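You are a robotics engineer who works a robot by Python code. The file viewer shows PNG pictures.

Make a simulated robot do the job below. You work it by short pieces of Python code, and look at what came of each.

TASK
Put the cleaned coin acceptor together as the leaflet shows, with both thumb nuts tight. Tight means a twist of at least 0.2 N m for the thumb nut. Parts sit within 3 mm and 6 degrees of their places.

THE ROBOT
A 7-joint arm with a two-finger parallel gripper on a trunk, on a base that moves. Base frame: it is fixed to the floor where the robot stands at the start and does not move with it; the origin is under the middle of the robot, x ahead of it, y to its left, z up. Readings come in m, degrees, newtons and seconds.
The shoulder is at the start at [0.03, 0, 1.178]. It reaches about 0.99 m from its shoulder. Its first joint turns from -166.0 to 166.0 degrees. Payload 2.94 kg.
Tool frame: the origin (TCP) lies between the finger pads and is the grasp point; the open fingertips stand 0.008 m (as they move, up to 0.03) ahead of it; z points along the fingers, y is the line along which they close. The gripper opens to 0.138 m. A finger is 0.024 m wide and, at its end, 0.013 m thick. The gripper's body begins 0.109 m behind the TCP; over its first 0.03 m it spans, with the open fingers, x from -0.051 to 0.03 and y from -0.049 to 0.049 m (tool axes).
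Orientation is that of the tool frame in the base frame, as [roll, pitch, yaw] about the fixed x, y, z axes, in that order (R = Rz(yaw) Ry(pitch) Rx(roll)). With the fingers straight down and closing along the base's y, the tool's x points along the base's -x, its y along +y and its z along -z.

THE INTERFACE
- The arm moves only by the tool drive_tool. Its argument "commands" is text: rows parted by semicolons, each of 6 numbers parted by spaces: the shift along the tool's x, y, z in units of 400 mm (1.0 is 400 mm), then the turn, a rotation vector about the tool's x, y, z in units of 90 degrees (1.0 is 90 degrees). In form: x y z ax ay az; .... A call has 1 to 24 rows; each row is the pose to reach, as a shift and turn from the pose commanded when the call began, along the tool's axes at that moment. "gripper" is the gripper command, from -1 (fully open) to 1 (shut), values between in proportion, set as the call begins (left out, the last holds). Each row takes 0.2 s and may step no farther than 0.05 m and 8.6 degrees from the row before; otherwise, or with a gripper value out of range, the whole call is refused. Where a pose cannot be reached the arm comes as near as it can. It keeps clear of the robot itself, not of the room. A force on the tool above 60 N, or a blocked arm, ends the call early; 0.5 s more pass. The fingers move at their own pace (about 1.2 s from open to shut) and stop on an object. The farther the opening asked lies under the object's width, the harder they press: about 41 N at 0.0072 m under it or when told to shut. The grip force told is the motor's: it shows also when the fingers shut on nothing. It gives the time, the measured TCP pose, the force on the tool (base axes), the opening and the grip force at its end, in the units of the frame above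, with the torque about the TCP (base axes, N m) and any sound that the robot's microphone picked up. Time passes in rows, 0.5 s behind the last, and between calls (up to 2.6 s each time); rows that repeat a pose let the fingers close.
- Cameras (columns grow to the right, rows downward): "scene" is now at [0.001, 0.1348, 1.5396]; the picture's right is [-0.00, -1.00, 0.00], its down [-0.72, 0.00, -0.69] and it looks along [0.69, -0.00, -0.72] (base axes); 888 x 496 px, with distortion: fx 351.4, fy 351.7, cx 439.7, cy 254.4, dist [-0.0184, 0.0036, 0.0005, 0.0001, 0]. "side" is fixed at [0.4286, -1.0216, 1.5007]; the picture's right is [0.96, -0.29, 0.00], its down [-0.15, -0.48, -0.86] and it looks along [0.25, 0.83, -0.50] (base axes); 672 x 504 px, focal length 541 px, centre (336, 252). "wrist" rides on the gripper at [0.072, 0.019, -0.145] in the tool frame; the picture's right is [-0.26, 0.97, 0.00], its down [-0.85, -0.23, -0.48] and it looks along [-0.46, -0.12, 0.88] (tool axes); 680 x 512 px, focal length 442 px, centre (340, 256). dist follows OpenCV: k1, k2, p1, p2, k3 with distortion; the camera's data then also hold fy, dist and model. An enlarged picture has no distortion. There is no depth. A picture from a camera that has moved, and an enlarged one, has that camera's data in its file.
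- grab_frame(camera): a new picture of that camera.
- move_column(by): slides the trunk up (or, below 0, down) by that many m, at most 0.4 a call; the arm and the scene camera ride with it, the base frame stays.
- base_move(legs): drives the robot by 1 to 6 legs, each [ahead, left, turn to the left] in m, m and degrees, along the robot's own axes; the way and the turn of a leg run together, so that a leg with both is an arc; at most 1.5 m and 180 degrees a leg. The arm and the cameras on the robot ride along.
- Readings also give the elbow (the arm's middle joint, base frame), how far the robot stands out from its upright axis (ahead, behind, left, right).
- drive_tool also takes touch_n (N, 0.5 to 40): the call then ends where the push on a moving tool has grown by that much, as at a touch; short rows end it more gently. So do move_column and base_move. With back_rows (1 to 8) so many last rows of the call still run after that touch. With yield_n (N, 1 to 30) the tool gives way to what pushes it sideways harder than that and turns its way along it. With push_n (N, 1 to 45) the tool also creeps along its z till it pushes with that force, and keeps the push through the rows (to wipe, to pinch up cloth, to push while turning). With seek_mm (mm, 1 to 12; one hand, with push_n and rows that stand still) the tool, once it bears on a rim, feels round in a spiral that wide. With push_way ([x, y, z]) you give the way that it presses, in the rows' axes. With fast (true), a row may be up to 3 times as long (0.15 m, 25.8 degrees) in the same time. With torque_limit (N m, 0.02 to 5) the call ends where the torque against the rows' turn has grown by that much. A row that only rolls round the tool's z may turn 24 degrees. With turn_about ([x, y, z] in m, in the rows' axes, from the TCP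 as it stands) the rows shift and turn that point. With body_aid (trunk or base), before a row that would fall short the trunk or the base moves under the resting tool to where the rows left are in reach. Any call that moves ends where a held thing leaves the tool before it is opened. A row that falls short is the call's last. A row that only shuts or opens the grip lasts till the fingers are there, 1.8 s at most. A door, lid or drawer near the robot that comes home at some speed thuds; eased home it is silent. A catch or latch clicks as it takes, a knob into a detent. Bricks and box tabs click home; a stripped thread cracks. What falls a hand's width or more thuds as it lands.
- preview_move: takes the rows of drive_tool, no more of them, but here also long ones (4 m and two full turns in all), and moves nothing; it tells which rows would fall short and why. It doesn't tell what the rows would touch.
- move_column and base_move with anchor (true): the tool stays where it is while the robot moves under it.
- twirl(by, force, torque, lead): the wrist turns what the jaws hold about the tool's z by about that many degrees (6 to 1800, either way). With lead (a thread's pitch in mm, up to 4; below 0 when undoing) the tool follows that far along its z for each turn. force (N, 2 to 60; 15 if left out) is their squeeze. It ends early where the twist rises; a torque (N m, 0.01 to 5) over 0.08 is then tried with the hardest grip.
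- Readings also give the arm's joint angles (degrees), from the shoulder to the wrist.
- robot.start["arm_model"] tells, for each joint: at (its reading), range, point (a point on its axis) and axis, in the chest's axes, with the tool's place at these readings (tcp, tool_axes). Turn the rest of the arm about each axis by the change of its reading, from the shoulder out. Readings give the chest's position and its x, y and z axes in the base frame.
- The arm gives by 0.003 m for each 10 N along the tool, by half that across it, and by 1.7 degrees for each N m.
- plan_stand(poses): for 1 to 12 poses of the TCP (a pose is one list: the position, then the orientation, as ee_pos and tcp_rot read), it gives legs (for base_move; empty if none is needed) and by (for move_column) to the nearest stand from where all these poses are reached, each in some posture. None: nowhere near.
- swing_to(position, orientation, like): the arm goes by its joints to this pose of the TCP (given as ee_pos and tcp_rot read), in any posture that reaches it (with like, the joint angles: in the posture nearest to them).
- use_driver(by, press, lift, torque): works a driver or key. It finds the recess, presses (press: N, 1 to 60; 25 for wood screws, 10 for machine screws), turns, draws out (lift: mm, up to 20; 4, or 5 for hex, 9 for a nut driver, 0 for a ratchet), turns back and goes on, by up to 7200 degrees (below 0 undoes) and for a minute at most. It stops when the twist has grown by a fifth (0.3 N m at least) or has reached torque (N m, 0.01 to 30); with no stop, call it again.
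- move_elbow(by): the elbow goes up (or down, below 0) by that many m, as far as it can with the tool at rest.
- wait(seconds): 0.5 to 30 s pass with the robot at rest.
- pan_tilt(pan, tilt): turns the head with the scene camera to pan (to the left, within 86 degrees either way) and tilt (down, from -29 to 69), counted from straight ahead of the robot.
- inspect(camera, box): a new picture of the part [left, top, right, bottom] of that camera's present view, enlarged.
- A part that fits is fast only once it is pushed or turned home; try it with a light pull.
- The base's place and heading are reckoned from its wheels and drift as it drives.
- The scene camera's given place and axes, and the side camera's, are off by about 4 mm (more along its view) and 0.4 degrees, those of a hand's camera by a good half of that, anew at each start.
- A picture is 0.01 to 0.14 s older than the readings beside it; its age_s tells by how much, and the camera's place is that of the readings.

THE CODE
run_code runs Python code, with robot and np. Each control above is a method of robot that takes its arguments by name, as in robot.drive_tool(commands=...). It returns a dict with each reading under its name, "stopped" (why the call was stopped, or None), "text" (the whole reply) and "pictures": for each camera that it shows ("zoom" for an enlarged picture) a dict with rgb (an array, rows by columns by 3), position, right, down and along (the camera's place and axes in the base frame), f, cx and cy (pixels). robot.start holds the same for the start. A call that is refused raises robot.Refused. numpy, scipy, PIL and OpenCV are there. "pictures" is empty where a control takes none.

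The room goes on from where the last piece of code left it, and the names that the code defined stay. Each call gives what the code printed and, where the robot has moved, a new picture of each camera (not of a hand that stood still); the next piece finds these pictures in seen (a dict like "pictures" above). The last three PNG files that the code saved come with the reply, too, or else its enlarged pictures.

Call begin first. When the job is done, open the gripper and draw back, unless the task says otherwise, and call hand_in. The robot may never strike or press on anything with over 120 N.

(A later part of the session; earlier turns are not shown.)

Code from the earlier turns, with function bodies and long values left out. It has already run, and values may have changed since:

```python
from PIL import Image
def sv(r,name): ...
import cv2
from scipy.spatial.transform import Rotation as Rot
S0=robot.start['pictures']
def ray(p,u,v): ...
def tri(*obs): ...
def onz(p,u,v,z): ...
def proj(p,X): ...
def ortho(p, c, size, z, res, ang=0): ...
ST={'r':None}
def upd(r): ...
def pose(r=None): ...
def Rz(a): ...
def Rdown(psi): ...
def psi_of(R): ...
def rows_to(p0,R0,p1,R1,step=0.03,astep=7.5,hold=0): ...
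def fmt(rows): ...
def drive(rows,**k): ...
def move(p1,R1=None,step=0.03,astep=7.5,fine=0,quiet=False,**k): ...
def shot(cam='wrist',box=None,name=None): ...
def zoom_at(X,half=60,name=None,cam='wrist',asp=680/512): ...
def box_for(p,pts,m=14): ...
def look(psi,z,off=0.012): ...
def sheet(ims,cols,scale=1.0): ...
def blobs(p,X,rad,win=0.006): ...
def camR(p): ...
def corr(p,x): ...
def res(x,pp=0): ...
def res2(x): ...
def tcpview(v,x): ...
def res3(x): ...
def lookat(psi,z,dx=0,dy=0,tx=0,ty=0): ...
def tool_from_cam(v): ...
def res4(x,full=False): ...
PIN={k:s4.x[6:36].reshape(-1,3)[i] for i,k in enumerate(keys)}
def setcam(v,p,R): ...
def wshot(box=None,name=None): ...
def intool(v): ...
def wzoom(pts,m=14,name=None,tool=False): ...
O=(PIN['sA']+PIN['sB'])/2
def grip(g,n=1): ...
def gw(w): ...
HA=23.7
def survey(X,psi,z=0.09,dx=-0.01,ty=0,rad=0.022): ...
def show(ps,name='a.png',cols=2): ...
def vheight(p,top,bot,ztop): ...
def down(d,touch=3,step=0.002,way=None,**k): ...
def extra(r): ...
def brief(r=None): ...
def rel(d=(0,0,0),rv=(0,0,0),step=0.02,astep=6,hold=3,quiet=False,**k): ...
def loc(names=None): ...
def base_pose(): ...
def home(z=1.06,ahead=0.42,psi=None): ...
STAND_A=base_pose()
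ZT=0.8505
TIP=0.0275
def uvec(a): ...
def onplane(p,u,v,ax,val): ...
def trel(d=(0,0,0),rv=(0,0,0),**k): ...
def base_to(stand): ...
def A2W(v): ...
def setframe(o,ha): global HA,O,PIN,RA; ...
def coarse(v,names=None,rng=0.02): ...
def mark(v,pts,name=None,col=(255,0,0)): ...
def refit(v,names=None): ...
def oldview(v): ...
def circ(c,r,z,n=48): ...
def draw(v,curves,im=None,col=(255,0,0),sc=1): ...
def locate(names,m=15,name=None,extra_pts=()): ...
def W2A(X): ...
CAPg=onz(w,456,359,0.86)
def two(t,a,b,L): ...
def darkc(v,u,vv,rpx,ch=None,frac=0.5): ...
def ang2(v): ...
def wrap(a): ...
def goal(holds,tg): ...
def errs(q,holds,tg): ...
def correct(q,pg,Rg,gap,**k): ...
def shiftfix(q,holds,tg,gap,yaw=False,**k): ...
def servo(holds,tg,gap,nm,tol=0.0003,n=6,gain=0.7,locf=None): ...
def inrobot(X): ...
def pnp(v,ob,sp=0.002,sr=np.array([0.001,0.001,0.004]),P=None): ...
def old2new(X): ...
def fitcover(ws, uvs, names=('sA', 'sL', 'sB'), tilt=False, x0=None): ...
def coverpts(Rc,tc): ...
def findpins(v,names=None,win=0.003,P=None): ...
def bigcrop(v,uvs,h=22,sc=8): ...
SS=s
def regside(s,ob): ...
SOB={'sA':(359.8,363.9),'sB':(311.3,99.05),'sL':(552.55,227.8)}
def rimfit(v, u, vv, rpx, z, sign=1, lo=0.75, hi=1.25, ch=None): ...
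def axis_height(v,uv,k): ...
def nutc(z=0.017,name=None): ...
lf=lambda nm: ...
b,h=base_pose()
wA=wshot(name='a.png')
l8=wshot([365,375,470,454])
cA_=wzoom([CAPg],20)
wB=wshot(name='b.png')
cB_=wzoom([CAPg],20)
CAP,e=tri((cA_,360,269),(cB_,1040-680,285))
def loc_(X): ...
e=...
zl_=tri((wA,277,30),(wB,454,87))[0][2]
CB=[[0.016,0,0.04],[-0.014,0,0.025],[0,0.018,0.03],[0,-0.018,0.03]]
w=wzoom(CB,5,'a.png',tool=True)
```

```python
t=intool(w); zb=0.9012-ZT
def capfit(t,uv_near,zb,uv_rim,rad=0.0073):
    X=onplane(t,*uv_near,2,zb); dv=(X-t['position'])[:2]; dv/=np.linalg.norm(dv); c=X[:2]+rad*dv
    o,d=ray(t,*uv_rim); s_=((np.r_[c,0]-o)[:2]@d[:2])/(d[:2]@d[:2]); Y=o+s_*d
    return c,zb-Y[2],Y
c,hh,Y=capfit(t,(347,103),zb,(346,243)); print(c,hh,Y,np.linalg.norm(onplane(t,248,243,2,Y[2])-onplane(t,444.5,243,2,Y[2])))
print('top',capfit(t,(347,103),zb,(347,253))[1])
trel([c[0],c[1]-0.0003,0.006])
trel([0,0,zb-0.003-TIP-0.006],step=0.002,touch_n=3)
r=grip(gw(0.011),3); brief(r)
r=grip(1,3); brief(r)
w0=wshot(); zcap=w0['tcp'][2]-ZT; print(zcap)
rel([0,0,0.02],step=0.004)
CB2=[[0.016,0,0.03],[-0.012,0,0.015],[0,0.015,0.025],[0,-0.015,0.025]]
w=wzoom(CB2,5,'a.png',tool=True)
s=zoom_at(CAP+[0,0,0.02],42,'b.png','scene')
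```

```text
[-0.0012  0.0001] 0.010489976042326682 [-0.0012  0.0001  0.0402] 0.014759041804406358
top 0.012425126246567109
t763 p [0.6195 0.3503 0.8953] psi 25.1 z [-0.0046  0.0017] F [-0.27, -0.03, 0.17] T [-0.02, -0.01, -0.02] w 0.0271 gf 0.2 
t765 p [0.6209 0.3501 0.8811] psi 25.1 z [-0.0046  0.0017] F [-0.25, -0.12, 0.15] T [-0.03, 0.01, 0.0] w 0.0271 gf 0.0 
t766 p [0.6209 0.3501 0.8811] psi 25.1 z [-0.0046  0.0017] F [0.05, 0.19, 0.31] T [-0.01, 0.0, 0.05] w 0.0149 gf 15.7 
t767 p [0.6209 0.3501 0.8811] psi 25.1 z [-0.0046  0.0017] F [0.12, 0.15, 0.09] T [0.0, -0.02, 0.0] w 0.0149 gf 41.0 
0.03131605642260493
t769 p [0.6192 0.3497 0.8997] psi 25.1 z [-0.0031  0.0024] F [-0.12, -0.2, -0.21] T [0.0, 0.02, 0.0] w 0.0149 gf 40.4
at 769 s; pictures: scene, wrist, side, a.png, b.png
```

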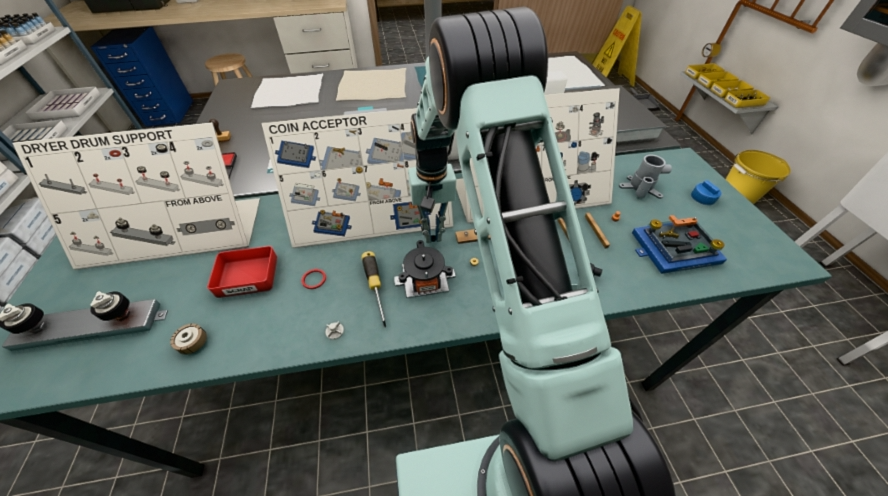

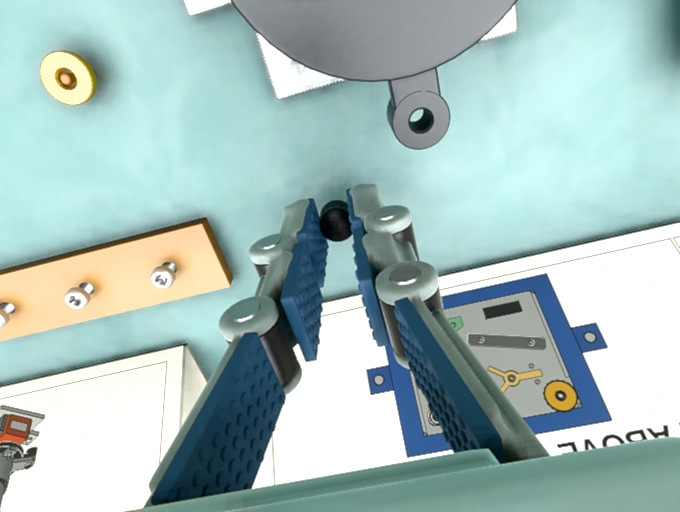

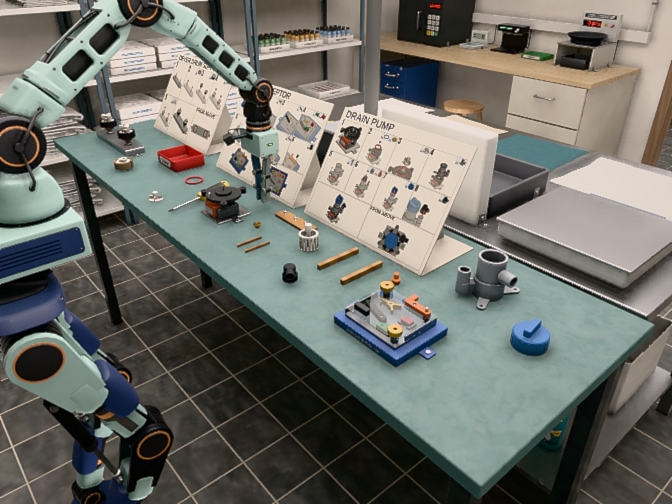

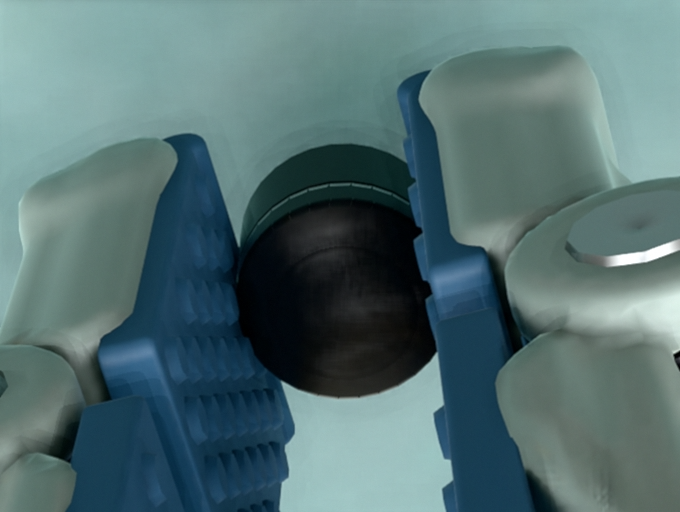

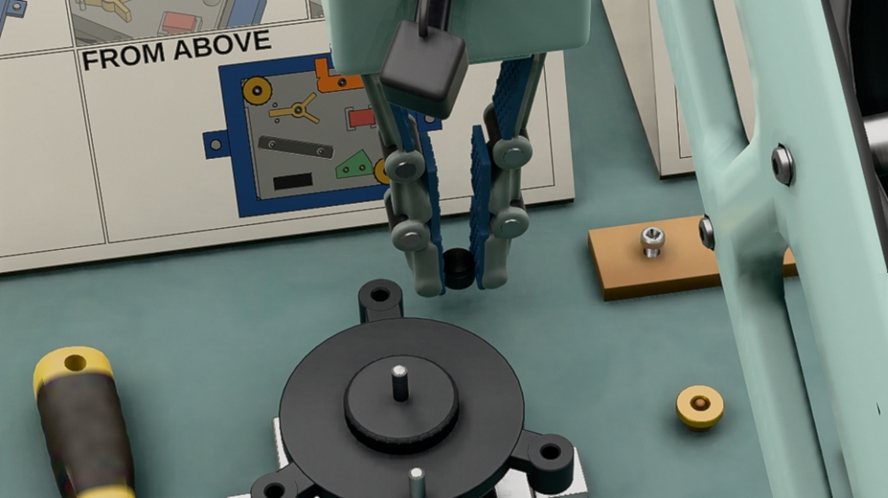

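```python
t=intool(w); c,hh,Y=capfit(t,(341,144),0.0310,(342,298)); print(c,hh)
holdK=[np.r_[c,0.0310]]
p,R=pose(); move([p[0],p[1],0.985],R,step=0.012); move([p[0]-0.05,p[1]-0.022,1.03],R); home()
base_to(STAND_A)
p=A2W([0.045,0.06,0.985]); move(p,HA-90); rel()
nm=['r1','r2','cp','c1','c2','g1','g2']
v=wzoom([PIN[k] for k in nm],40); coarse(v,nm); refit(v,nm); refit(v,nm); mark(v,[PIN[k] for k in nm+['sL']],'a.png'); print(O,HA)
```

```text
[-0.0003 -0.0001] 0.010122157134930865
t771 p [0.6203 0.3504 0.9874] psi 25.1 z [-0.0031  0.0024] F [-0.2, 0.2, 0.9] T [-0.01, -0.01, -0.04] w 0.0149 gf 40.7 
t772 p [0.5694 0.3278 1.0302] psi 25.1 z [-0.0046  0.0017] F [-0.6, -0.1, 0.1] T [-0.05, -0.02, -0.02] w 0.0149 gf 40.2 
t774 p [0.475  0.2381 1.0598] psi 25.1 z [ 0.0039 -0.0001] F [0.2, 0.0, 0.0] T [-0.01, 0.03, 0.02] w 0.0149 gf 40.3 
[0.2317, -0.4293, 25.5] None
t782 p [ 0.8348 -0.266   0.9834] psi -65.3 z [ 0.0039 -0.0001] F [0.3, -0.5, 0.5] T [-0.01, -0.02, 0.0] w 0.0149 gf 40.8 
t783 p [ 0.8349 -0.2658  0.9834] psi -65.1 z [ 0.0046 -0.0017] F [0.24, -0.18, -0.16] T [-0.01, 0.02, 0.01] w 0.0149 gf 41.6 
coarse [175.      0.004   0.007   0.   ]
n ['r1', 'r2', 'cp', 'c1', 'c2', 'g1', 'g2'] rms 0.027 dx [-0.1468 -0.7795  0.2747] da -0.50
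n ['r1', 'r2', 'cp', 'c1', 'c2', 'g1', 'g2'] rms 0.027 dx [-0.0046 -0.0199  0.2837] da -0.01
[ 0.7666 -0.2427  0.    ] 25.184820083655612
at 783 s; pictures: scene, wrist, side, a.png
```

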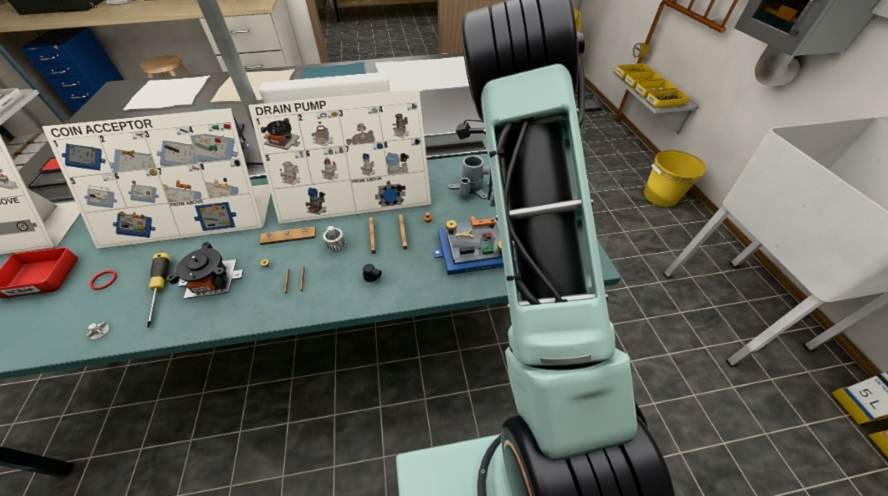

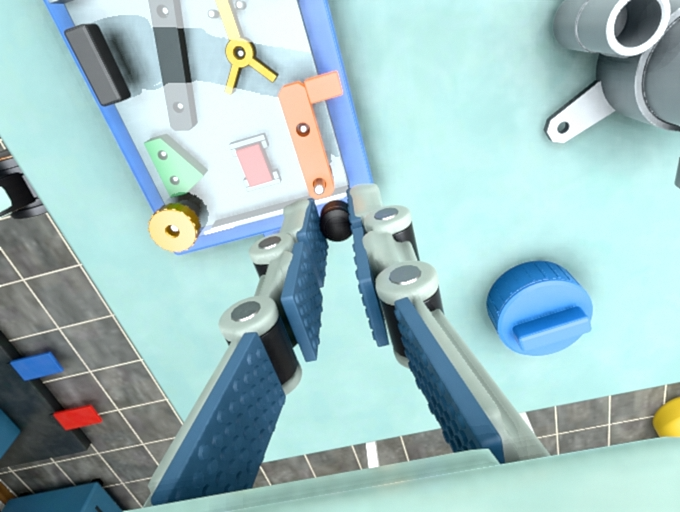

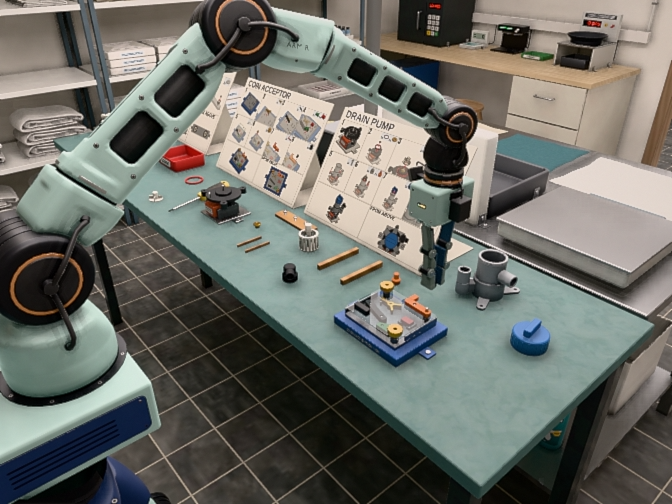

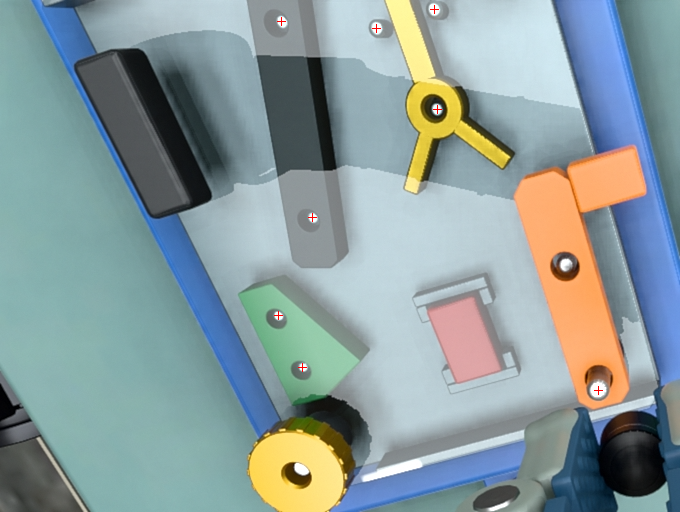

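```python
holdK=[np.array([-0.0003,0.0001,0.0310])]; tg=[np.r_[PIN['sL'][:2],0.9102]]
Rg=Rdown(HA-90); pg=tg[0]-Rg@holdK[0]
move(pg+[0,0,0.016],Rg,step=0.01); rel()
nm=['r1','r2','cp','c1','g1','g2']
q=lf(nm); errs(q,holdK,tg)
shiftfix(q,holdK,tg,0.007)
q=servo(holdK,tg,0.0018,nm,tol=0.00025,gain=0.6,locf=lf)
s=shot('side',[365,270,477,354],'c.png')
r=down(0.013,3,0.0006)
q=lf(nm); errs(q,holdK,tg)
w=wzoom(CB2,5,'a.png',tool=True)
s=shot('side',[365,270,477,354],'b.png')
```

```text
t784 p [ 0.8275 -0.271   0.9576] psi -65.1 z [-0.0047 -0.0022] F [0.0, 0.1, 0.3] T [-0.03, -0.04, -0.03] w 0.0149 gf 40.4 
t785 p [ 0.8276 -0.2709  0.9577] psi -65.1 z [-0.0047 -0.0022] F [0.31, 0.05, 0.18] T [0.01, -0.02, 0.02] w 0.0149 gf 41.4 
pins ['r1', 'cp', 'g1', 'g2'] rms 0.006 dx [-0.6772 -0.5966 -0.1423] [ 0.002   0.0001 -0.0166]
err (acceptor axes, mm) [ 0.56 -0.77 16.75] tilt [-0.3  -0.12]
t787 p [ 0.8268 -0.2698  0.9482] psi -65.1 z [-0.0047 -0.0022] F [0.17, -0.04, -0.11] T [-0.01, 0.0, 0.0] w 0.0149 gf 40.9 
pins ['r1', 'cp', 'c1', 'g1', 'g2'] rms 0.020 dx [-0.0207 -0.9735 -0.0835] [ 0.0111 -0.0018 -0.0179]
err (acceptor axes, mm) [-0.66  0.06  7.19] tilt [-0.3  -0.13]
pins ['r1', 'cp', 'c1', 'g1', 'g2'] rms 0.019 dx [-0.1289 -0.9413 -0.1523] [ 0.0165  0.0005 -0.0057]
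err (acceptor axes, mm) [-0.68  0.12  2.26] tilt [-0.24 -0.11]
pins ['r1', 'cp', 'g1', 'g2'] rms 0.014 dx [-0.7108 -0.1834  1.0467] [ 0.0061  0.0023 -0.0426]
err (acceptor axes, mm) [0.47 0.03 1.32] tilt [-0.25 -0.13]
pins ['r1', 'cp', 'g1', 'g2'] rms 0.018 dx [ 0.3054 -0.5102 -0.6396] [ 0.0094  0.0003 -0.0385]
err (acceptor axes, mm) [0.11 0.15 2.25] tilt [-0.28 -0.11]
  >> heard: snap | stopped in row 18: the force on the tool changed by as much as was asked; the commanded pose now lies on the row's line, as far along as the tool got
t794 p [ 0.8269 -0.2705  0.9329] psi -65.1 z [-0.0032 -0.0015] F [-1.2, -0.5, 2.6] T [-0.02, 0.0, 0.01] w 0.0149 gf 41.1 STOP
pins ['r1', 'cp', 'g1', 'g2'] rms 0.014 dx [-0.3372 -1.1887  0.0866] [-0.0026 -0.0014 -0.0572]
err (acceptor axes, mm) [ 0.24 -0.36 -7.28] tilt [-0.22 -0.09]
at 795 s; pictures: scene, wrist, side, c.png, a.png, b.png
```

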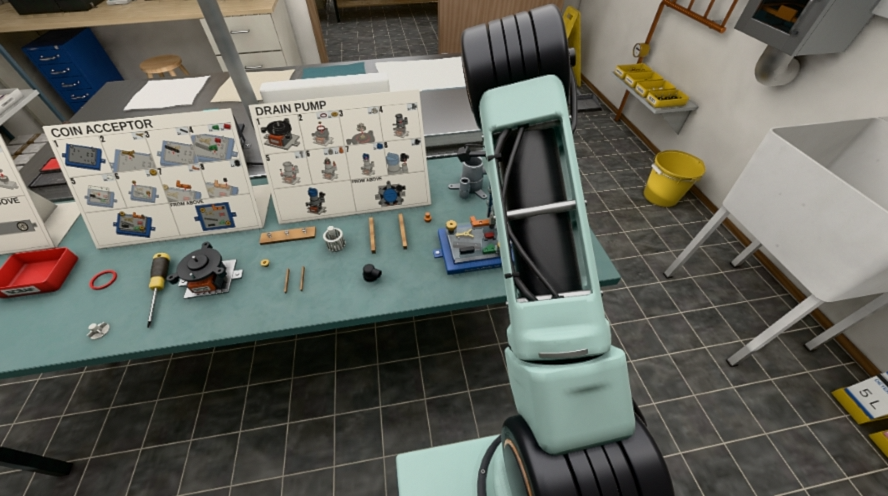

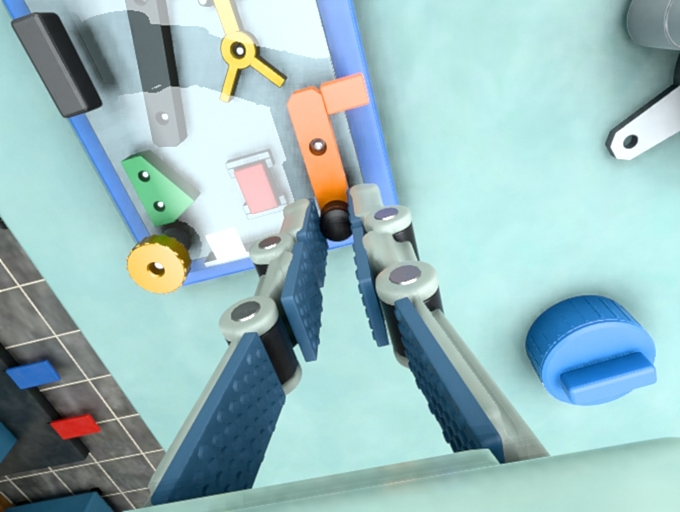

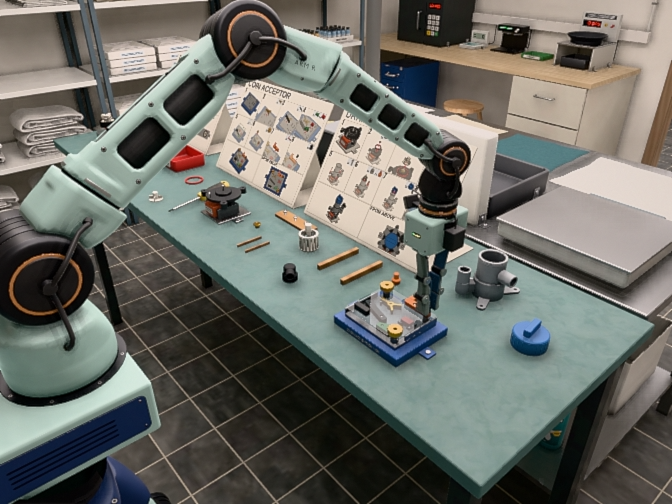

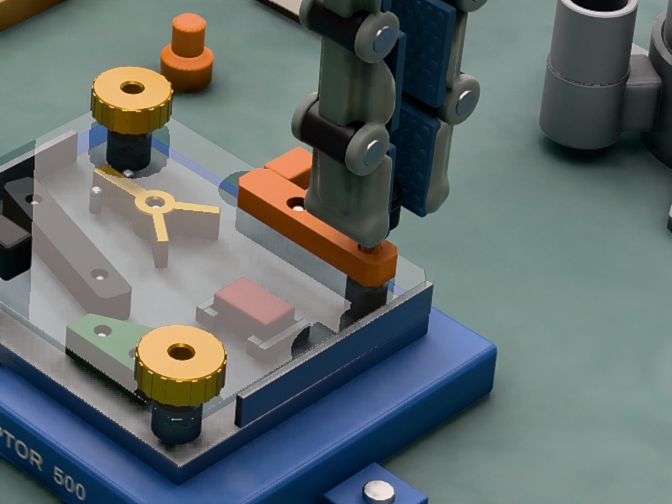

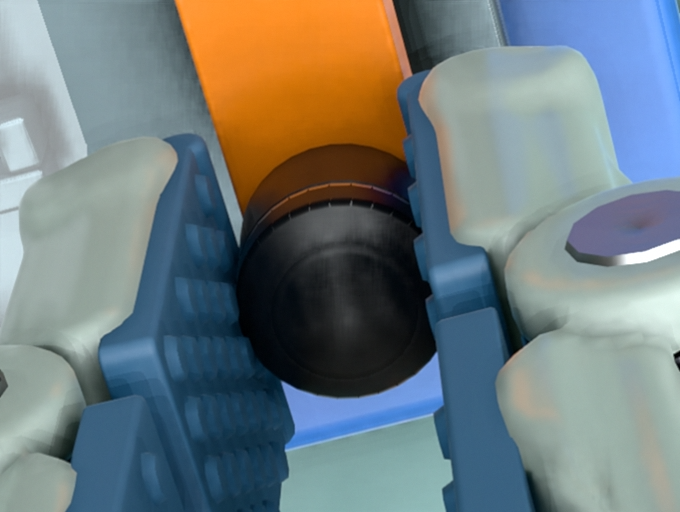

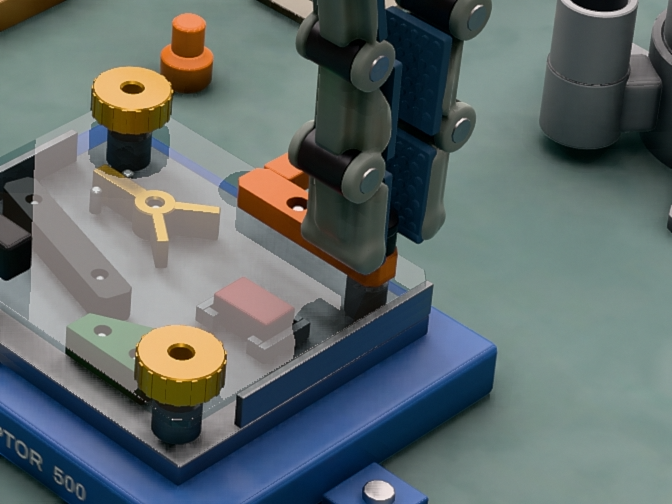

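```python
for i in range(4):
    r=rel([0,0,-0.001]); 
    if r['mean force'][2]>10: break
q=lf(nm); errs(q,holdK,tg)
f=ST['r']['mean force'][2]
r=rel([0,0,f*0.0003])
for i in range(3):
    r=rel([0,0,0.0008])
    if r['mean force'][2]<-2.5: break
q=lf(nm); errs(q,holdK,tg)
w=wzoom(CB2,5,'a.png',tool=True)
```

```text
t795 p [ 0.8269 -0.2704  0.9329] psi -65.1 z [-0.0032 -0.0015] F [-0.62, -1.43, 2.67] T [0.0, -0.03, 0.0] w 0.0149 gf 40.4 
t796 p [ 0.8269 -0.2705  0.9329] psi -65.1 z [ 0.0007 -0.0016] F [-0.55, -0.75, 4.19] T [-0.02, -0.05, 0.02] w 0.0149 gf 40.6 
t797 p [ 0.8269 -0.2704  0.9328] psi -65.1 z [ 0.0015 -0.0032] F [-1.01, -1.93, 6.41] T [-0.08, -0.06, 0.01] w 0.0149 gf 41.5 
t798 p [ 0.8268 -0.2704  0.9328] psi -65.1 z [ 0.0031 -0.0024] F [-1.53, -2.43, 8.13] T [-0.03, -0.07, 0.01] w 0.0149 gf 40.6 
pins ['r1', 'cp', 'g1', 'g2'] rms 0.020 dx [-0.4985 -1.3039  0.1667] [ 0.0052 -0.0006 -0.0278]
err (acceptor axes, mm) [ 0.25 -0.29 -7.22] tilt [ 0.14 -0.14]
t799 p [ 0.8269 -0.2704  0.9328] psi -65.1 z [ 0.0015 -0.0032] F [-0.52, -2.07, 4.07] T [-0.02, -0.07, 0.01] w 0.0149 gf 40.9 
t800 p [ 0.8268 -0.2703  0.9328] psi -65.1 z [ 0.0015 -0.0032] F [-0.55, -1.97, 3.86] T [-0.05, -0.05, 0.02] w 0.0149 gf 40.9 
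t801 p [ 0.8268 -0.2702  0.9327] psi -65.0 z [-0.004  -0.0038] F [-2.03, -1.35, 2.49] T [-0.06, -0.02, -0.01] w 0.0149 gf 40.4 
t802 p [ 0.8268 -0.2701  0.9327] psi -65.0 z [-0.004  -0.0038] F [-2.68, -0.68, 0.28] T [-0.03, -0.01, -0.01] w 0.0149 gf 40.5 
pins ['r1', 'cp', 'g1', 'g2'] rms 0.013 dx [-0.1942 -1.2923  0.3949] [ 0.0035  0.004  -0.0912]
err (acceptor axes, mm) [-0.08 -0.38 -7.51] tilt [-0.24 -0.16]
at 802 s; pictures: scene, wrist, side, a.png
```

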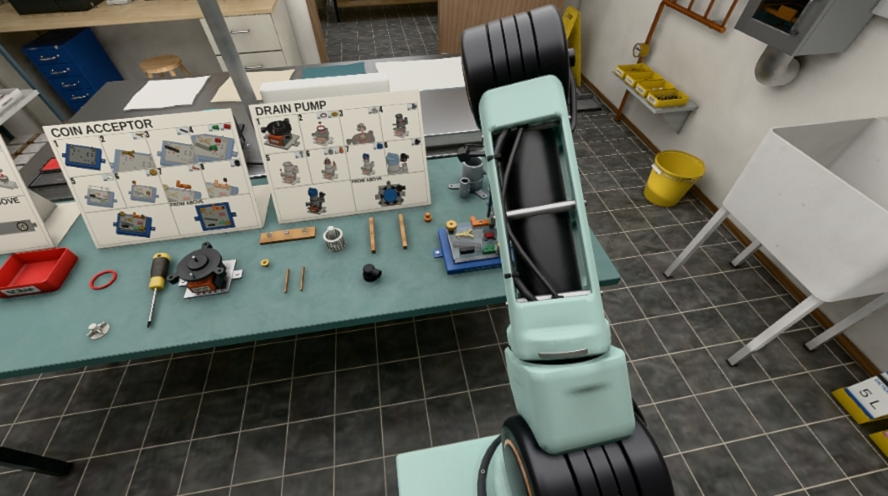

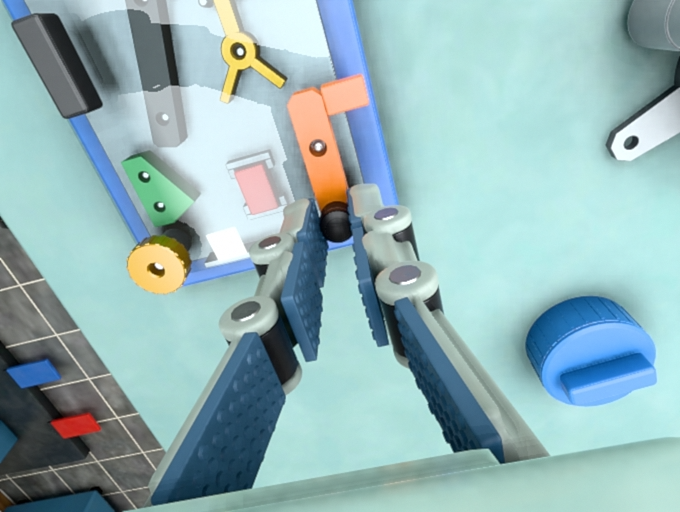

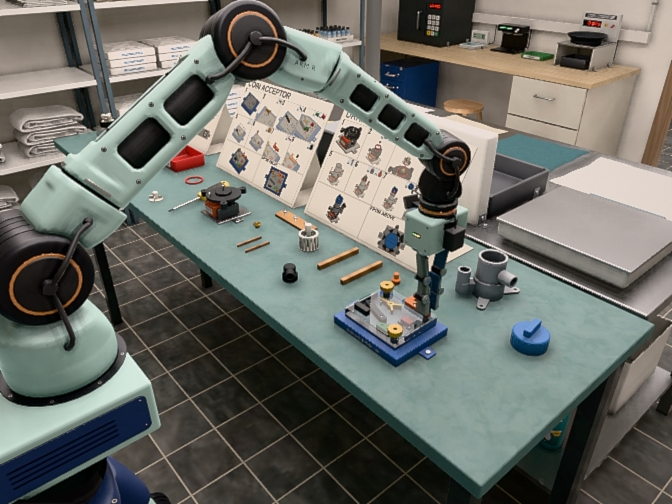

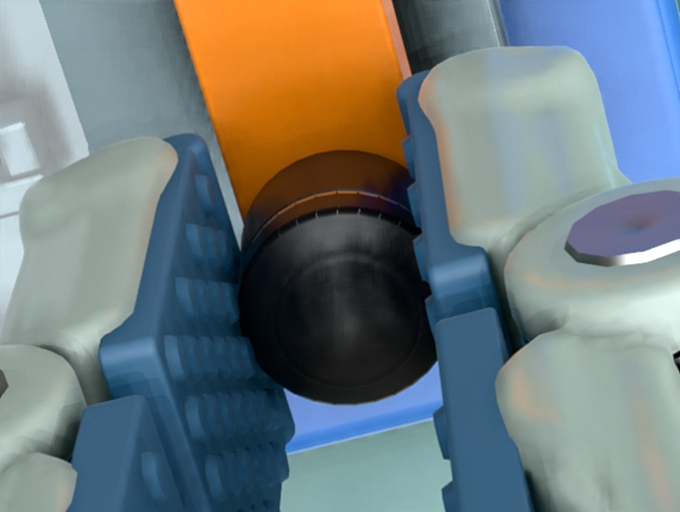

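```python
for i in range(4):
    r=rel([0,0,0.0008])
    if r['mean force'][2]<-2.5: break
q=lf(nm); errs(q,holdK,tg)
f=ST['r']['mean force'][2]
if f<-1: rel([0,0,f*0.0004])
```

```text
t803 p [ 0.8268 -0.27    0.9326] psi -65.2 z [-0.0079 -0.0037] F [-2.4, -0.9, -1.72] T [-0.06, -0.06, -0.01] w 0.0149 gf 41.0 
t804 p [ 0.8272 -0.2703  0.9337] psi -65.0 z [-0.0047 -0.0022] F [-1.07, -0.2, -4.72] T [-0.08, -0.06, 0.03] w 0.0149 gf 40.5 
pins ['r1', 'cp', 'c1', 'g1', 'g2'] rms 0.040 dx [-0.309  -0.893   0.1515] [ 0.0215 -0.0074 -0.0337]
err (acceptor axes, mm) [-0.47 -0.19 -7.22] tilt [-0.23 -0.08]
t804 p [ 0.8272 -0.2703  0.9336] psi -65.1 z [-0.0056 -0.0045] F [-2.97, -0.66, -1.15] T [-0.07, 0.01, 0.02] w 0.0149 gf 40.6
at 804 s; pictures: scene, wrist, side, 964_zoom.png
```

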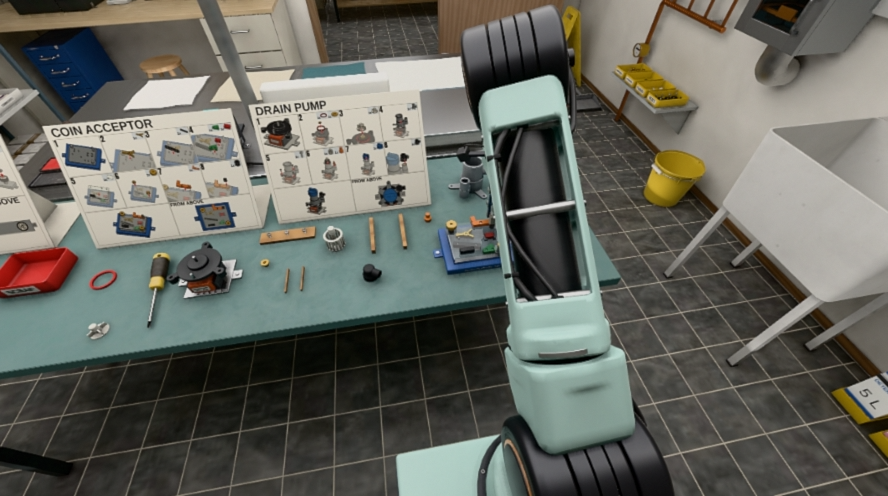

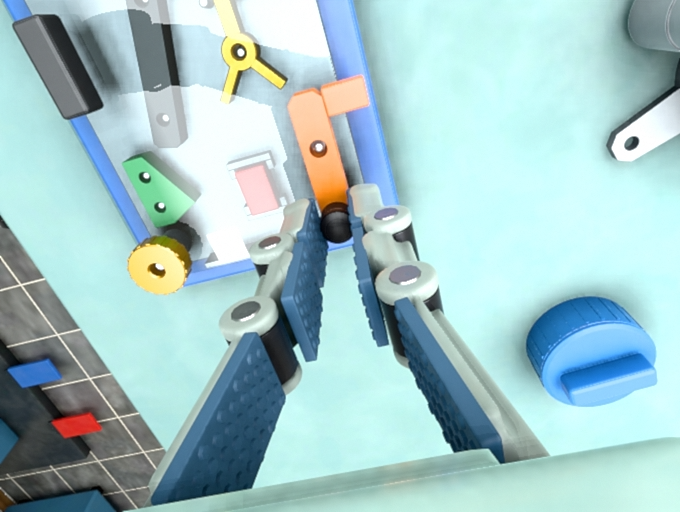

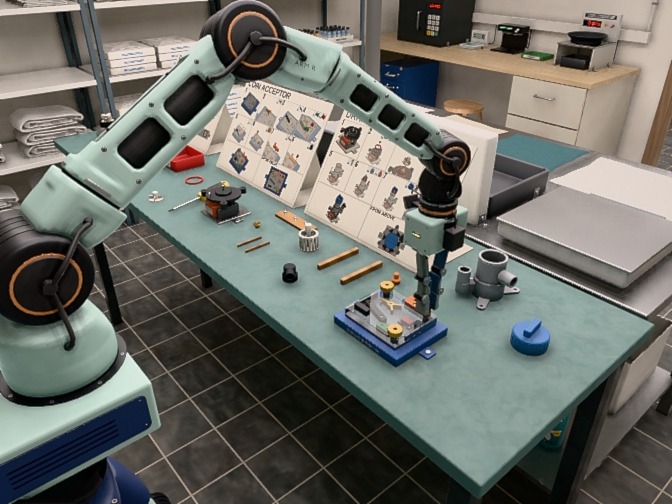

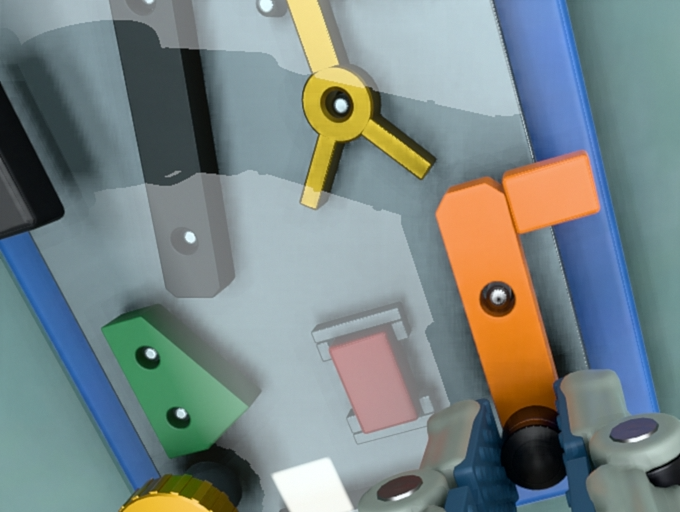

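```python
r=grip(gw(0.024),4); brief(r)
rel([0,0,0.035],step=0.004)
grip(gw(0.1),2)
rel([0,0,0.03])
R=Rdown(HA-90)@Rot.from_euler('y',18,degrees=True).as_matrix()
move(A2W([0,0,0.88])-R@np.array([-0.02,0,0.15]),R); rel()
q=locate(['r1','r2','cp','c1','c2','g1','g2'],m=55,extra_pts=[PIN['sA'],PIN['sB'],PIN['sL']])
Image.fromarray(ortho(q,O,(0.16,0.14),0.8897,0.00018,HA)).save('a.png'); QF=q
s=shot('side',[345,270,457,354],'b.png')
```

```text
t806 p [ 0.8264 -0.2704  0.9348] psi -65.1 z [0.0008 0.0023] F [-0.83, -0.22, -0.25] T [-0.01, -0.04, -0.02] w 0.0234 gf 0.5 
t808 p [ 0.8278 -0.2702  0.9699] psi -65.1 z [-0.0007  0.0016] F [-0.71, 0.02, -0.04] T [-0.02, 0.02, -0.03] w 0.0234 gf 0.0 
t810 p [ 0.828  -0.2711  1.0007] psi -65.1 z [0.0008 0.0023] F [-0.22, 0.13, 0.18] T [0.01, -0.03, -0.01] w 0.0992 gf 0.0 
t812 p [ 0.7764 -0.2677  1.0278] psi -64.7 z [-0.1321  0.2794] F [0.1, -0.3, 0.0] T [-0.01, -0.02, -0.01] w 0.0992 gf 0.1 
t812 p [ 0.7766 -0.2679  1.0276] psi -64.7 z [-0.1321  0.2794] F [-0.11, 0.45, 0.15] T [0.0, 0.02, 0.01] w 0.0992 gf 0.2 
pins ['r1', 'r2', 'cp', 'c1', 'c2', 'g1', 'g2'] rms 0.013 dx [ 0.1186 -0.7649 -0.9143] [ 0.0025 -0.0014  0.0098]
at 813 s; pictures: scene, wrist, side, a.png, b.png
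```

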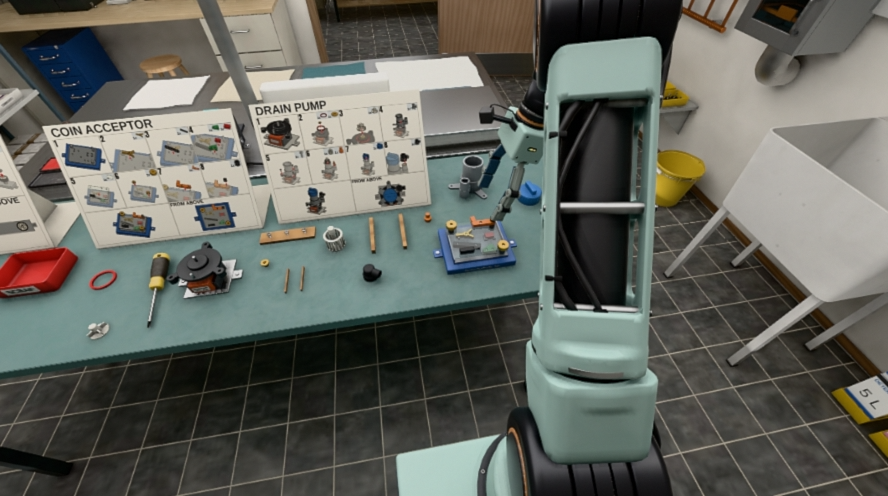

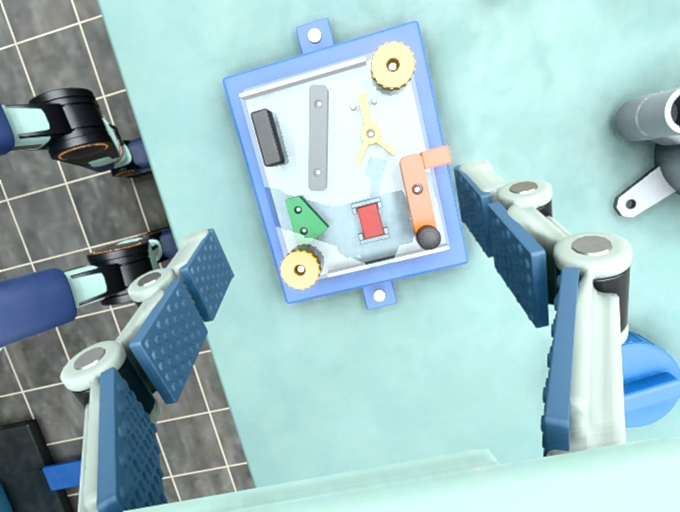

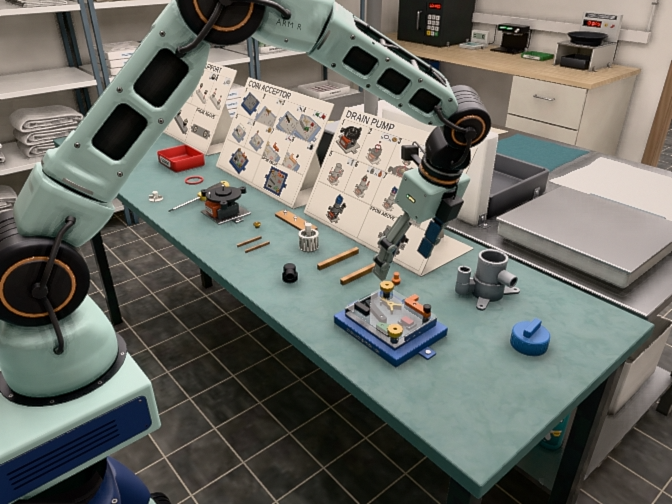

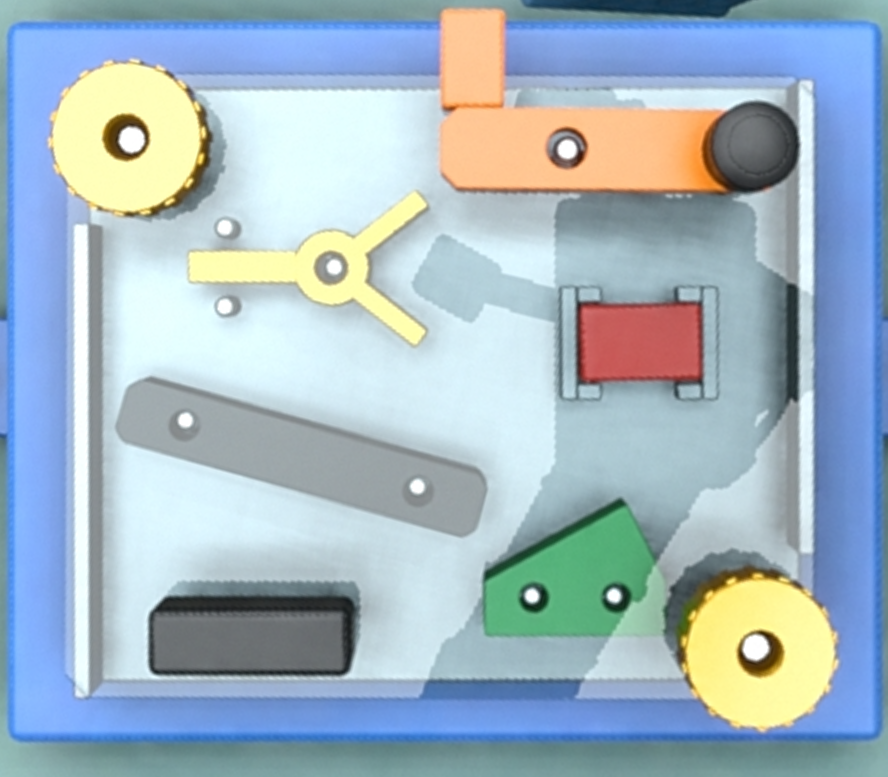

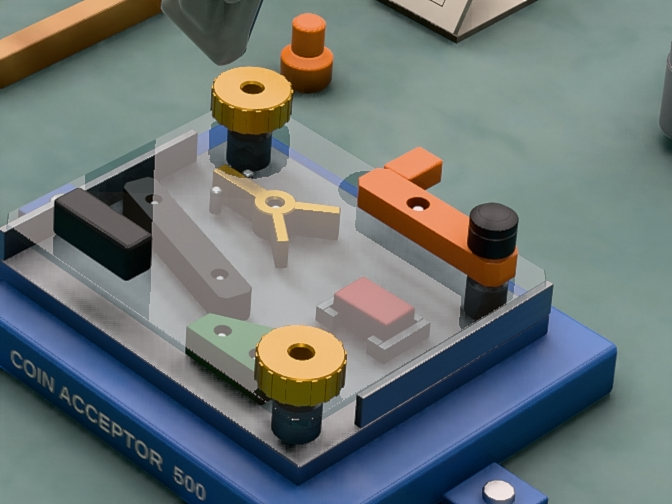

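```python
sr=regside(SS,SOB)
print('cap top',axis_height(sr,(493.5+60,212),'sL'),'post top',PIN['sL'][2])
print('lever top',axis_height(sr,(418.5+60,204),'lp'))
p,R=pose(); move([p[0]-0.03,p[1]-0.015,1.07],HA-45); home(z=1.1,ahead=0.33)
grip(-1,3)
r=upd(robot.base_move(legs=[[-0.1,0,0]])); extra(r)
e=shot('side'); a0=S0['side']['rgb']
d=np.abs(cv2.GaussianBlur(e['rgb'],(3,3),0).astype(int)-cv2.GaussianBlur(a0,(3,3),0).astype(int)).max(2)
Image.fromarray(np.vstack([np.hstack([a0,e['rgb']]),np.hstack([np.repeat(np.clip(d*3,0,255).astype(np.uint8)[...,None],3,2),shot('side',[345,270,457,354])['rgb']])])).save('a.png')
r=robot.inspect(camera="scene", box=[90,200,170,250]); sv(r,'b.png')
```

```text
side fit [26.2849 15.1514 -3.3556] [0.0803 0.0686 1.7578] [ 0.06 -0.03 -0.03 -0.01 -0.03  0.03]
cap top (np.float64(0.9157265280744875), np.float64(0.00014526965177177943)) post top 0.909771630376227
lever top (np.float64(0.9021769577792721), np.float64(0.0002264128043237487))
t814 p [ 0.7483 -0.2817  1.071 ] psi -19.9 z [ 0.001  -0.0022] F [0.6, -0.5, -1.1] T [0.02, 0.01, 0.02] w 0.0992 gf 0.0 
t818 p [ 0.5297 -0.2884  1.0989] psi 25.8 z [ 0.0008 -0.0016] F [0.1, 0.1, 0.5] T [-0.01, 0.01, -0.02] w 0.0992 gf 0.0
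at 821 s; pictures: scene, wrist, side, a.png, b.png
```

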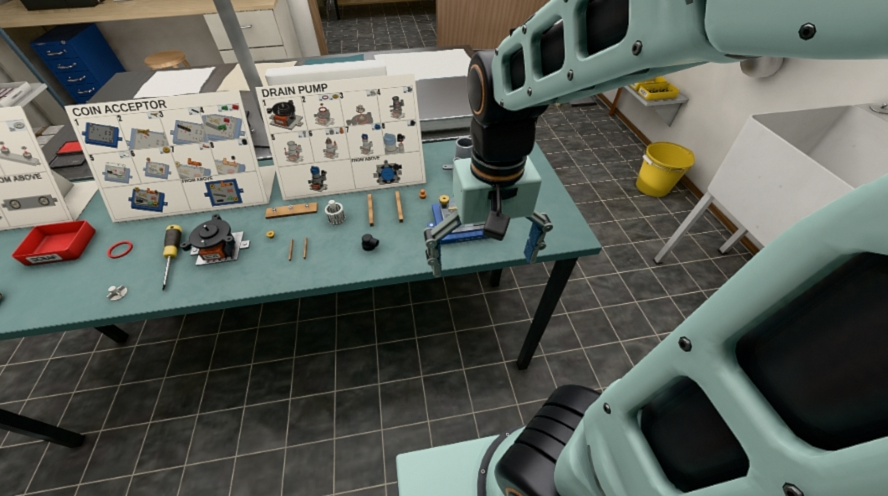

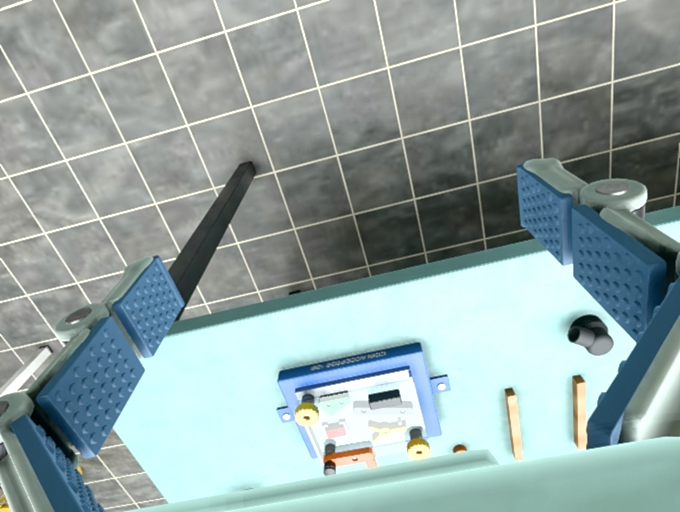

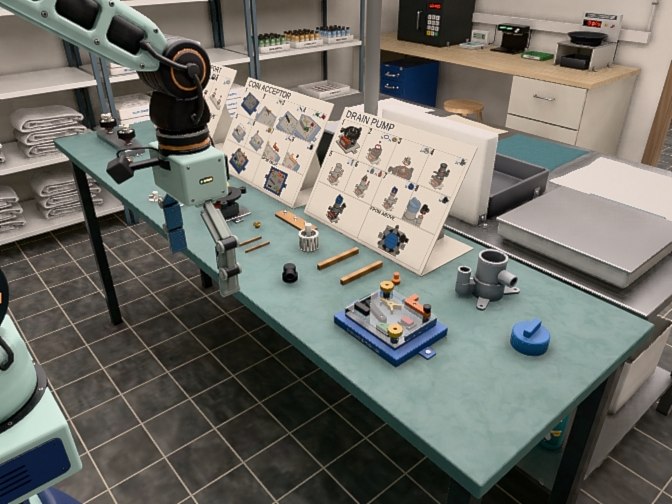

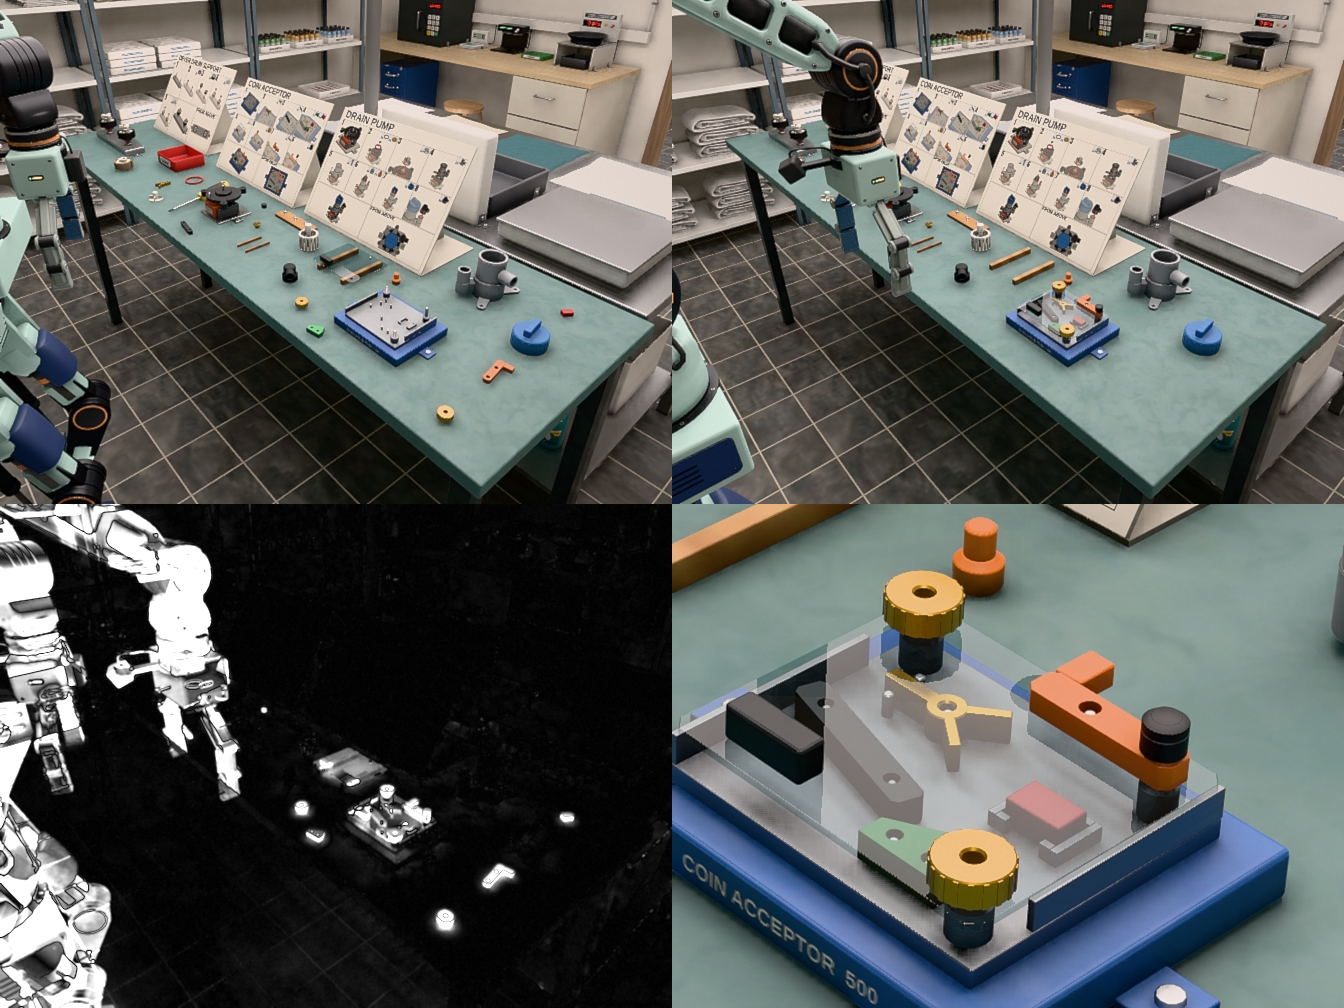

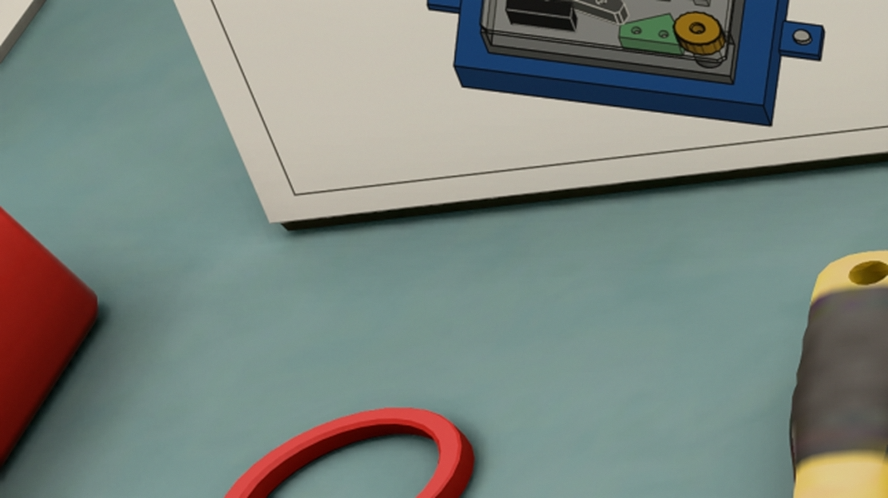

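Request:
hand_in()

```text
Handed in.
```

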